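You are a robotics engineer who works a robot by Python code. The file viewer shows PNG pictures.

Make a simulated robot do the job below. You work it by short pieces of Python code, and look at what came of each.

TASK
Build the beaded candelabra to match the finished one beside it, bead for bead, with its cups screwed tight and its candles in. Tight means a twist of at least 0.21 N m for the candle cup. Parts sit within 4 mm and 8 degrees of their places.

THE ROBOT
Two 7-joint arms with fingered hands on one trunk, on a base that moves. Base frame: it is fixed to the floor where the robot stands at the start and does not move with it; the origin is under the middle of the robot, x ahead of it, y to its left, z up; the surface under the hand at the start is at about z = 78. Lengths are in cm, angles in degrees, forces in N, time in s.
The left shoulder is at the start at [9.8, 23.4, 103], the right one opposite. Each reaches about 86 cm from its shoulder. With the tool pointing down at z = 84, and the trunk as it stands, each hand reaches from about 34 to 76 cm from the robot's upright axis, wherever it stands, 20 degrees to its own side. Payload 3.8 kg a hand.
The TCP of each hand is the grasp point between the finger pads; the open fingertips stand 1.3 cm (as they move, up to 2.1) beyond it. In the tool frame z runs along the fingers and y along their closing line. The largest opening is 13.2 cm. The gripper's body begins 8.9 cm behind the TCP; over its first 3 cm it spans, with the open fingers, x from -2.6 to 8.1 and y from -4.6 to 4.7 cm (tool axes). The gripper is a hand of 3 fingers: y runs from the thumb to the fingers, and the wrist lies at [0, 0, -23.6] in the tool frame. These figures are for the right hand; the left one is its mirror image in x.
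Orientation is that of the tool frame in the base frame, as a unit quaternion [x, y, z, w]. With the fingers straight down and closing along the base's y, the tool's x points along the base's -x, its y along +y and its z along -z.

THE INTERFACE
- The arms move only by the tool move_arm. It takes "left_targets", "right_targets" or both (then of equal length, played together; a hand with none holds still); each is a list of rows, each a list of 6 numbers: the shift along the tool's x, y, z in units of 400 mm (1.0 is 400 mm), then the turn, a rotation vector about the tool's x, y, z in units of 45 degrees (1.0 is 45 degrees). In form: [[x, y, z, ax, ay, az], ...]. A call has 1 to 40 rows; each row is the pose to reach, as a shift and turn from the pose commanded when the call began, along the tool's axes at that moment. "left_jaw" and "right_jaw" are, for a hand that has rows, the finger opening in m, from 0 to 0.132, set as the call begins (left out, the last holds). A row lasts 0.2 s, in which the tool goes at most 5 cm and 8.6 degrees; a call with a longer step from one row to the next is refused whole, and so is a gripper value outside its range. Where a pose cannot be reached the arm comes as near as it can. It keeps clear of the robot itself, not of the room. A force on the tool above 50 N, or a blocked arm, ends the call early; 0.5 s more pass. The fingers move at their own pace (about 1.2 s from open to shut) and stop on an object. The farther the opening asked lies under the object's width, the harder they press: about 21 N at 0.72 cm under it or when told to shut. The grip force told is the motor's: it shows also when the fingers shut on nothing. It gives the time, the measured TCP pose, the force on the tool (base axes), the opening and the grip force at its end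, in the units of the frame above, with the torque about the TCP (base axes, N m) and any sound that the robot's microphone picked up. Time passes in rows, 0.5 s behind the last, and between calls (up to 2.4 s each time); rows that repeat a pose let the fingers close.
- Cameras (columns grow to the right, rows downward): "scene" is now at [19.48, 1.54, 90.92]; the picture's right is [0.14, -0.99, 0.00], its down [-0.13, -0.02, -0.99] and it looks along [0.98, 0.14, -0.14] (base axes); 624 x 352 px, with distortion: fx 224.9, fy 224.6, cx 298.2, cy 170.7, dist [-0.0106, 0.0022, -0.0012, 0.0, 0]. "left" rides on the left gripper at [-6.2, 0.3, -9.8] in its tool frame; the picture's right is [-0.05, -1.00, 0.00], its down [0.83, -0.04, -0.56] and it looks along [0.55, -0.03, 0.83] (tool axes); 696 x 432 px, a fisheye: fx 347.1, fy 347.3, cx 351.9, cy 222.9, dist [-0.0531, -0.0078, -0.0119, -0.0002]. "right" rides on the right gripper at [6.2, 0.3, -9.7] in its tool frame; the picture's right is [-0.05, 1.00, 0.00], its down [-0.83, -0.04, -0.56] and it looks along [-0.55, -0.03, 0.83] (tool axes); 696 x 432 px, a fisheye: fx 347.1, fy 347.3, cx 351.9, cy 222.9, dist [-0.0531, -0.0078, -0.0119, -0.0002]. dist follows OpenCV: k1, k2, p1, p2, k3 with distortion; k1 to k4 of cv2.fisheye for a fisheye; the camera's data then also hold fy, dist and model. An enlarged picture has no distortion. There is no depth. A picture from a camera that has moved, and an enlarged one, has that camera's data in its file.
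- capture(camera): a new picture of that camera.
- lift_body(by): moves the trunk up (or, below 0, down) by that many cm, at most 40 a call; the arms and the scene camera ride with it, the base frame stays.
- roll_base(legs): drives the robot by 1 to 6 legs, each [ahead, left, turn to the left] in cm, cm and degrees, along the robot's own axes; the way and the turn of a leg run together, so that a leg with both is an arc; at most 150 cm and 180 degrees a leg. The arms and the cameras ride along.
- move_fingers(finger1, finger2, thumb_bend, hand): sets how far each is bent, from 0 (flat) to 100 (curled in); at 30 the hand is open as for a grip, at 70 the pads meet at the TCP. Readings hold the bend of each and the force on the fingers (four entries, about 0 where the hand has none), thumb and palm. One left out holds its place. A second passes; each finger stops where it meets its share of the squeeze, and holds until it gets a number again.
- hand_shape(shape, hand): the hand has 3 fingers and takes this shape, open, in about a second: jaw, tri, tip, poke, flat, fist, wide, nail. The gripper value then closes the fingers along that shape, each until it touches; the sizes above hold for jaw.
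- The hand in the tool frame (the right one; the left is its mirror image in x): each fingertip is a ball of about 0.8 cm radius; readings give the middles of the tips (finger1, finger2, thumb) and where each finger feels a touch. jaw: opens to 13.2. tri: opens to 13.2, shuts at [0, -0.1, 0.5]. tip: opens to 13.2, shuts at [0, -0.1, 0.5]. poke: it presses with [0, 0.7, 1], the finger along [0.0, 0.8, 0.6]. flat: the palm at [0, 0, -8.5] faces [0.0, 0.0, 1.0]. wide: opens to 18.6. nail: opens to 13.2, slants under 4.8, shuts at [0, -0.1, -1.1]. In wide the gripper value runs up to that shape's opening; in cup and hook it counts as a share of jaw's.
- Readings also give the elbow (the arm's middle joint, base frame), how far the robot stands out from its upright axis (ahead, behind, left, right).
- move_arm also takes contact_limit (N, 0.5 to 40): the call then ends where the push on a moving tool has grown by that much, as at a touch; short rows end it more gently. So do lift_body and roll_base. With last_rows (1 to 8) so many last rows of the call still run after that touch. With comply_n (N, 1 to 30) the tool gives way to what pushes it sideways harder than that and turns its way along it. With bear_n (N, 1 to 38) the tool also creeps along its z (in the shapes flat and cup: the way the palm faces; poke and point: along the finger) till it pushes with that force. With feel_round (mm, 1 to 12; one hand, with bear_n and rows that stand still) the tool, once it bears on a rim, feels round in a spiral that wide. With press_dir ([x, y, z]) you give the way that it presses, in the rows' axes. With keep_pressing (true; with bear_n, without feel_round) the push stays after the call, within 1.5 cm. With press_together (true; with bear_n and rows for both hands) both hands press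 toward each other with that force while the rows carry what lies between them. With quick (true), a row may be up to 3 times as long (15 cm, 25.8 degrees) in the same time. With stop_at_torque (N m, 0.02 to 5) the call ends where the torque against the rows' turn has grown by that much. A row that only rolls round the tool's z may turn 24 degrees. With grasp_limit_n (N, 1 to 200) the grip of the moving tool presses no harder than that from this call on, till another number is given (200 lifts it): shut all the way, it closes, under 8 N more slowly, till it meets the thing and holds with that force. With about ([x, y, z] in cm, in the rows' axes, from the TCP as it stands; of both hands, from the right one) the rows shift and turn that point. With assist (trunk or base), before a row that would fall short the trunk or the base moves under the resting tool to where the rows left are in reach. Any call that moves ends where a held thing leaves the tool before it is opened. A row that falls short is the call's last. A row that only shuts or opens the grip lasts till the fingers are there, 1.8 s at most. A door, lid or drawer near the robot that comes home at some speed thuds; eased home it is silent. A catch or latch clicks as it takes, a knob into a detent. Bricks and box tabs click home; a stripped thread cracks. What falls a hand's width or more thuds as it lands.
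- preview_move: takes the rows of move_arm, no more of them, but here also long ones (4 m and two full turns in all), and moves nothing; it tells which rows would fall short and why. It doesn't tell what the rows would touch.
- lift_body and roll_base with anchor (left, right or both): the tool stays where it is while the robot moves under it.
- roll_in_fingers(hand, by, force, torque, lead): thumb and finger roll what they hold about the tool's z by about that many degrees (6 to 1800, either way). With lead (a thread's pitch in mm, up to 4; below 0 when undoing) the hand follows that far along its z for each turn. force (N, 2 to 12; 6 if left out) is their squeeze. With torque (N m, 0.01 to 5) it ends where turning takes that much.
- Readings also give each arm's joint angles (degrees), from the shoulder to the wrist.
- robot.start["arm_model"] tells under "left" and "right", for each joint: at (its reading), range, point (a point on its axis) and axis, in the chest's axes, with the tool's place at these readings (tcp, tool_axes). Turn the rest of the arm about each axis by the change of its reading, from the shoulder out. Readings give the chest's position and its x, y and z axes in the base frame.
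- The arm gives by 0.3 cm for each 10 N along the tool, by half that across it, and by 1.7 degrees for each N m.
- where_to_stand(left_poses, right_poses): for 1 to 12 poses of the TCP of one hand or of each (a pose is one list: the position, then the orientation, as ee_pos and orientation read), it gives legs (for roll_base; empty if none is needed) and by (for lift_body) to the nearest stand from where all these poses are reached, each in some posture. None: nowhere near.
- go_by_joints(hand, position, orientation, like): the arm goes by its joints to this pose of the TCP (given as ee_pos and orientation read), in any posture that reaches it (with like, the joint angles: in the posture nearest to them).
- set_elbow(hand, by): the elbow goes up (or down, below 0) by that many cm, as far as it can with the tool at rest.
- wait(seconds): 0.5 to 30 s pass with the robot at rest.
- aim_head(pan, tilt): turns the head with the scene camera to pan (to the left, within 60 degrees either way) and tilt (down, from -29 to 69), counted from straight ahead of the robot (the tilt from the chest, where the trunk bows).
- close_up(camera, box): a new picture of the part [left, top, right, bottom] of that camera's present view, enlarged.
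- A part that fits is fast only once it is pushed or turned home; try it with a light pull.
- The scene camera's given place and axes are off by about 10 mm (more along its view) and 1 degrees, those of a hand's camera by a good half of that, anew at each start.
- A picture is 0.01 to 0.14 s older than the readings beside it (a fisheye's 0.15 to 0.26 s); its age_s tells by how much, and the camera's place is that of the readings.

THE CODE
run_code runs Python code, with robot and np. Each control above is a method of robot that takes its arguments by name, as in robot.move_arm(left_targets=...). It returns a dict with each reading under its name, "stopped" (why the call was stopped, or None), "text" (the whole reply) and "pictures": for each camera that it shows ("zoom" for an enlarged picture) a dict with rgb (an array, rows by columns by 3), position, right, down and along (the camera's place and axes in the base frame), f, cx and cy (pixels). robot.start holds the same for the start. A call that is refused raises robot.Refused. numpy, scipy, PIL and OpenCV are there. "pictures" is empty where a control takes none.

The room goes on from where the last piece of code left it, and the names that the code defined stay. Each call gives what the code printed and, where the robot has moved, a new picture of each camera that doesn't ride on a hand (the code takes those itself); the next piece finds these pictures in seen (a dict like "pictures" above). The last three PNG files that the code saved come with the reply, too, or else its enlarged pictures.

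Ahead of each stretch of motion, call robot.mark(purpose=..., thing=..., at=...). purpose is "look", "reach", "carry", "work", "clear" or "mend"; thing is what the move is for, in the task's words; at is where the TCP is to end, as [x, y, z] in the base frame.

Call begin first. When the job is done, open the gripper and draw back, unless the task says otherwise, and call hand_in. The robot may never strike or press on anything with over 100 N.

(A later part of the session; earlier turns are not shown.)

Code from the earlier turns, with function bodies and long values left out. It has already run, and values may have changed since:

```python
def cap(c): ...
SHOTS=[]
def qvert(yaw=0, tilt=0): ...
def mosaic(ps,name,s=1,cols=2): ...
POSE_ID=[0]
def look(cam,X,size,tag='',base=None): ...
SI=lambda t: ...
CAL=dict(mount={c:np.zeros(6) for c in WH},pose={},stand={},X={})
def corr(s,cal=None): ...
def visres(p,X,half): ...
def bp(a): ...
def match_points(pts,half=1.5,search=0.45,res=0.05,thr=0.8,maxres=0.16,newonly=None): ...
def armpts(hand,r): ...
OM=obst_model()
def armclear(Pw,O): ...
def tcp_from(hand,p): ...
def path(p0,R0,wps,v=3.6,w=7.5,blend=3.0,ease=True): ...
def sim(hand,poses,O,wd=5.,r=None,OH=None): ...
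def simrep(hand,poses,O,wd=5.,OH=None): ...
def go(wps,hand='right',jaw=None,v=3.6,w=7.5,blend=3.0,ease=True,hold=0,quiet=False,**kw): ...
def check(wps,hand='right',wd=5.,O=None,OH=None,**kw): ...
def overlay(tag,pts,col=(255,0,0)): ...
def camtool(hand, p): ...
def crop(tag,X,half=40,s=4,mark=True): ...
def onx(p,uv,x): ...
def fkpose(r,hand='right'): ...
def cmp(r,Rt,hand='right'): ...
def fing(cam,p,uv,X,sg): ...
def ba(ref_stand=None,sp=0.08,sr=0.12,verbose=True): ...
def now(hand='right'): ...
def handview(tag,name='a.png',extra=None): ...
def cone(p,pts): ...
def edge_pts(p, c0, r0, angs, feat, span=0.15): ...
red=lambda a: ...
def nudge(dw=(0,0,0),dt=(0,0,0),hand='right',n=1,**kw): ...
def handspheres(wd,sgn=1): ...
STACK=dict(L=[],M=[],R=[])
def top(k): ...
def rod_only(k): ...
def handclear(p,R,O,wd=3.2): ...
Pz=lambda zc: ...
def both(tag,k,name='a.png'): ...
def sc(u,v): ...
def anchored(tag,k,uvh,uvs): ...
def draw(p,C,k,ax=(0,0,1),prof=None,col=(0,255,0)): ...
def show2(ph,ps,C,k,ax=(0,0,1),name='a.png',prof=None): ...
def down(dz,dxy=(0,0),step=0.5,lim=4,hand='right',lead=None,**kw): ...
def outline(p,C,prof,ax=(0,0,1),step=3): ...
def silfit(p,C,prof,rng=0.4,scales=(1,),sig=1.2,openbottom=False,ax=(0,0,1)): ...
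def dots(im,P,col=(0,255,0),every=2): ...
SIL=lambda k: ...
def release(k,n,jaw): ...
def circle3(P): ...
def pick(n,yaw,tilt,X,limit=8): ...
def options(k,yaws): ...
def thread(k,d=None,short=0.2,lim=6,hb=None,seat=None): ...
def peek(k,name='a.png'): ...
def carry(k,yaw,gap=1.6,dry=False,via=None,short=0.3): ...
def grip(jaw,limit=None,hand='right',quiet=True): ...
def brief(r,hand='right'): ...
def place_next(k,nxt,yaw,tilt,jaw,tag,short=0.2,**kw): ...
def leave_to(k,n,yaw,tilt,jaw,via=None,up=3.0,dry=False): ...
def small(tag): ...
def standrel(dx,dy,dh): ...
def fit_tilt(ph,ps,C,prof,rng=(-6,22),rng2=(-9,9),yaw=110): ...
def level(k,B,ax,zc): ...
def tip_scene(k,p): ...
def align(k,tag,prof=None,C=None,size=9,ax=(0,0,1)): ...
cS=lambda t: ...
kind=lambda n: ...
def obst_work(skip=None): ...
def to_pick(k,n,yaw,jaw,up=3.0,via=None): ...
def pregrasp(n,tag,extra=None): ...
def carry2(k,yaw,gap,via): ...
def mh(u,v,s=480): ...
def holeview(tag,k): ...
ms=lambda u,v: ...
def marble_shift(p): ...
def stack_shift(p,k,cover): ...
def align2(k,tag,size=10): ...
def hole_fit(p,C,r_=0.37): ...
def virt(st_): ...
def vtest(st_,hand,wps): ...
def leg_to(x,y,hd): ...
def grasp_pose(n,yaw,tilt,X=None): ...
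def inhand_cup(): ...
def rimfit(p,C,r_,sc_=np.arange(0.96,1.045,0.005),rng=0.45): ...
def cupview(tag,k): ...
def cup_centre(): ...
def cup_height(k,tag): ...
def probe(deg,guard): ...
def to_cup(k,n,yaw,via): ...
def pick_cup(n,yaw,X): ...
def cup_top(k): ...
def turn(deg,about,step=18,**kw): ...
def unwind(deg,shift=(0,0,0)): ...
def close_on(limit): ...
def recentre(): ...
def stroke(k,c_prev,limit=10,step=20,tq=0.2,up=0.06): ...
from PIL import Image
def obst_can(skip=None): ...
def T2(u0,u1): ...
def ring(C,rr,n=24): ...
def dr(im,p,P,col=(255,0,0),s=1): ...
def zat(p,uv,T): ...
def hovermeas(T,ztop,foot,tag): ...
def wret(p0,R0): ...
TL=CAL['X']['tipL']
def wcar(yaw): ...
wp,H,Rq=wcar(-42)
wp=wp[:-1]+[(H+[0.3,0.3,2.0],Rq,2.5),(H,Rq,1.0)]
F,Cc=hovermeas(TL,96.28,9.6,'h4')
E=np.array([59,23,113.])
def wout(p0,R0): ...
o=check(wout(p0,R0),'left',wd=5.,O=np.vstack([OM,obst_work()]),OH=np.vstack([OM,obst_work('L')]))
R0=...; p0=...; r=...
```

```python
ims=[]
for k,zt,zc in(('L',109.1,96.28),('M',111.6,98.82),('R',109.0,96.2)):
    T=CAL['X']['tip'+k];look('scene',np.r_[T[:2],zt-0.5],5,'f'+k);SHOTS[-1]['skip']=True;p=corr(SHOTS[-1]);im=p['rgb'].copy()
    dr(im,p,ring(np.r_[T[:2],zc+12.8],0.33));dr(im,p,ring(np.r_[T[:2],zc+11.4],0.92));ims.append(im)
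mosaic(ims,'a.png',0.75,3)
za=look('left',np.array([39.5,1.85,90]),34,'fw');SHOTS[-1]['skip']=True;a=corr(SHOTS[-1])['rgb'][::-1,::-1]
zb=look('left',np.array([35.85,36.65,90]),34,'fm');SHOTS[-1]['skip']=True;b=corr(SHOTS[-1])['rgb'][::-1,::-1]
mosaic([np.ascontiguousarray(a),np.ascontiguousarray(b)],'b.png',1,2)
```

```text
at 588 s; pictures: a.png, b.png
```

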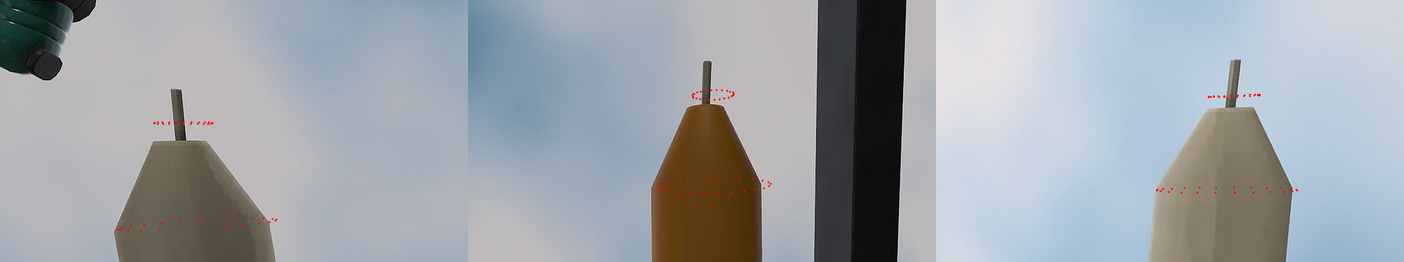

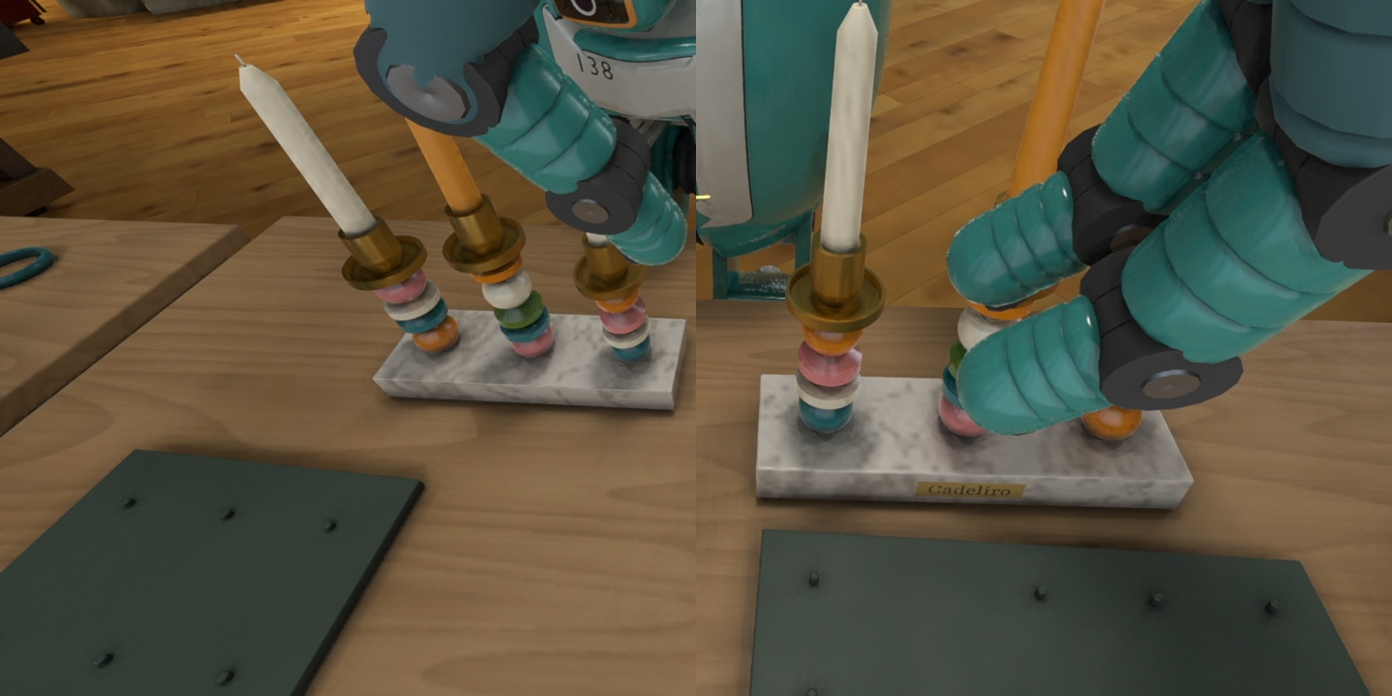

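Request:
hand_in()

```text
Handed in.
```

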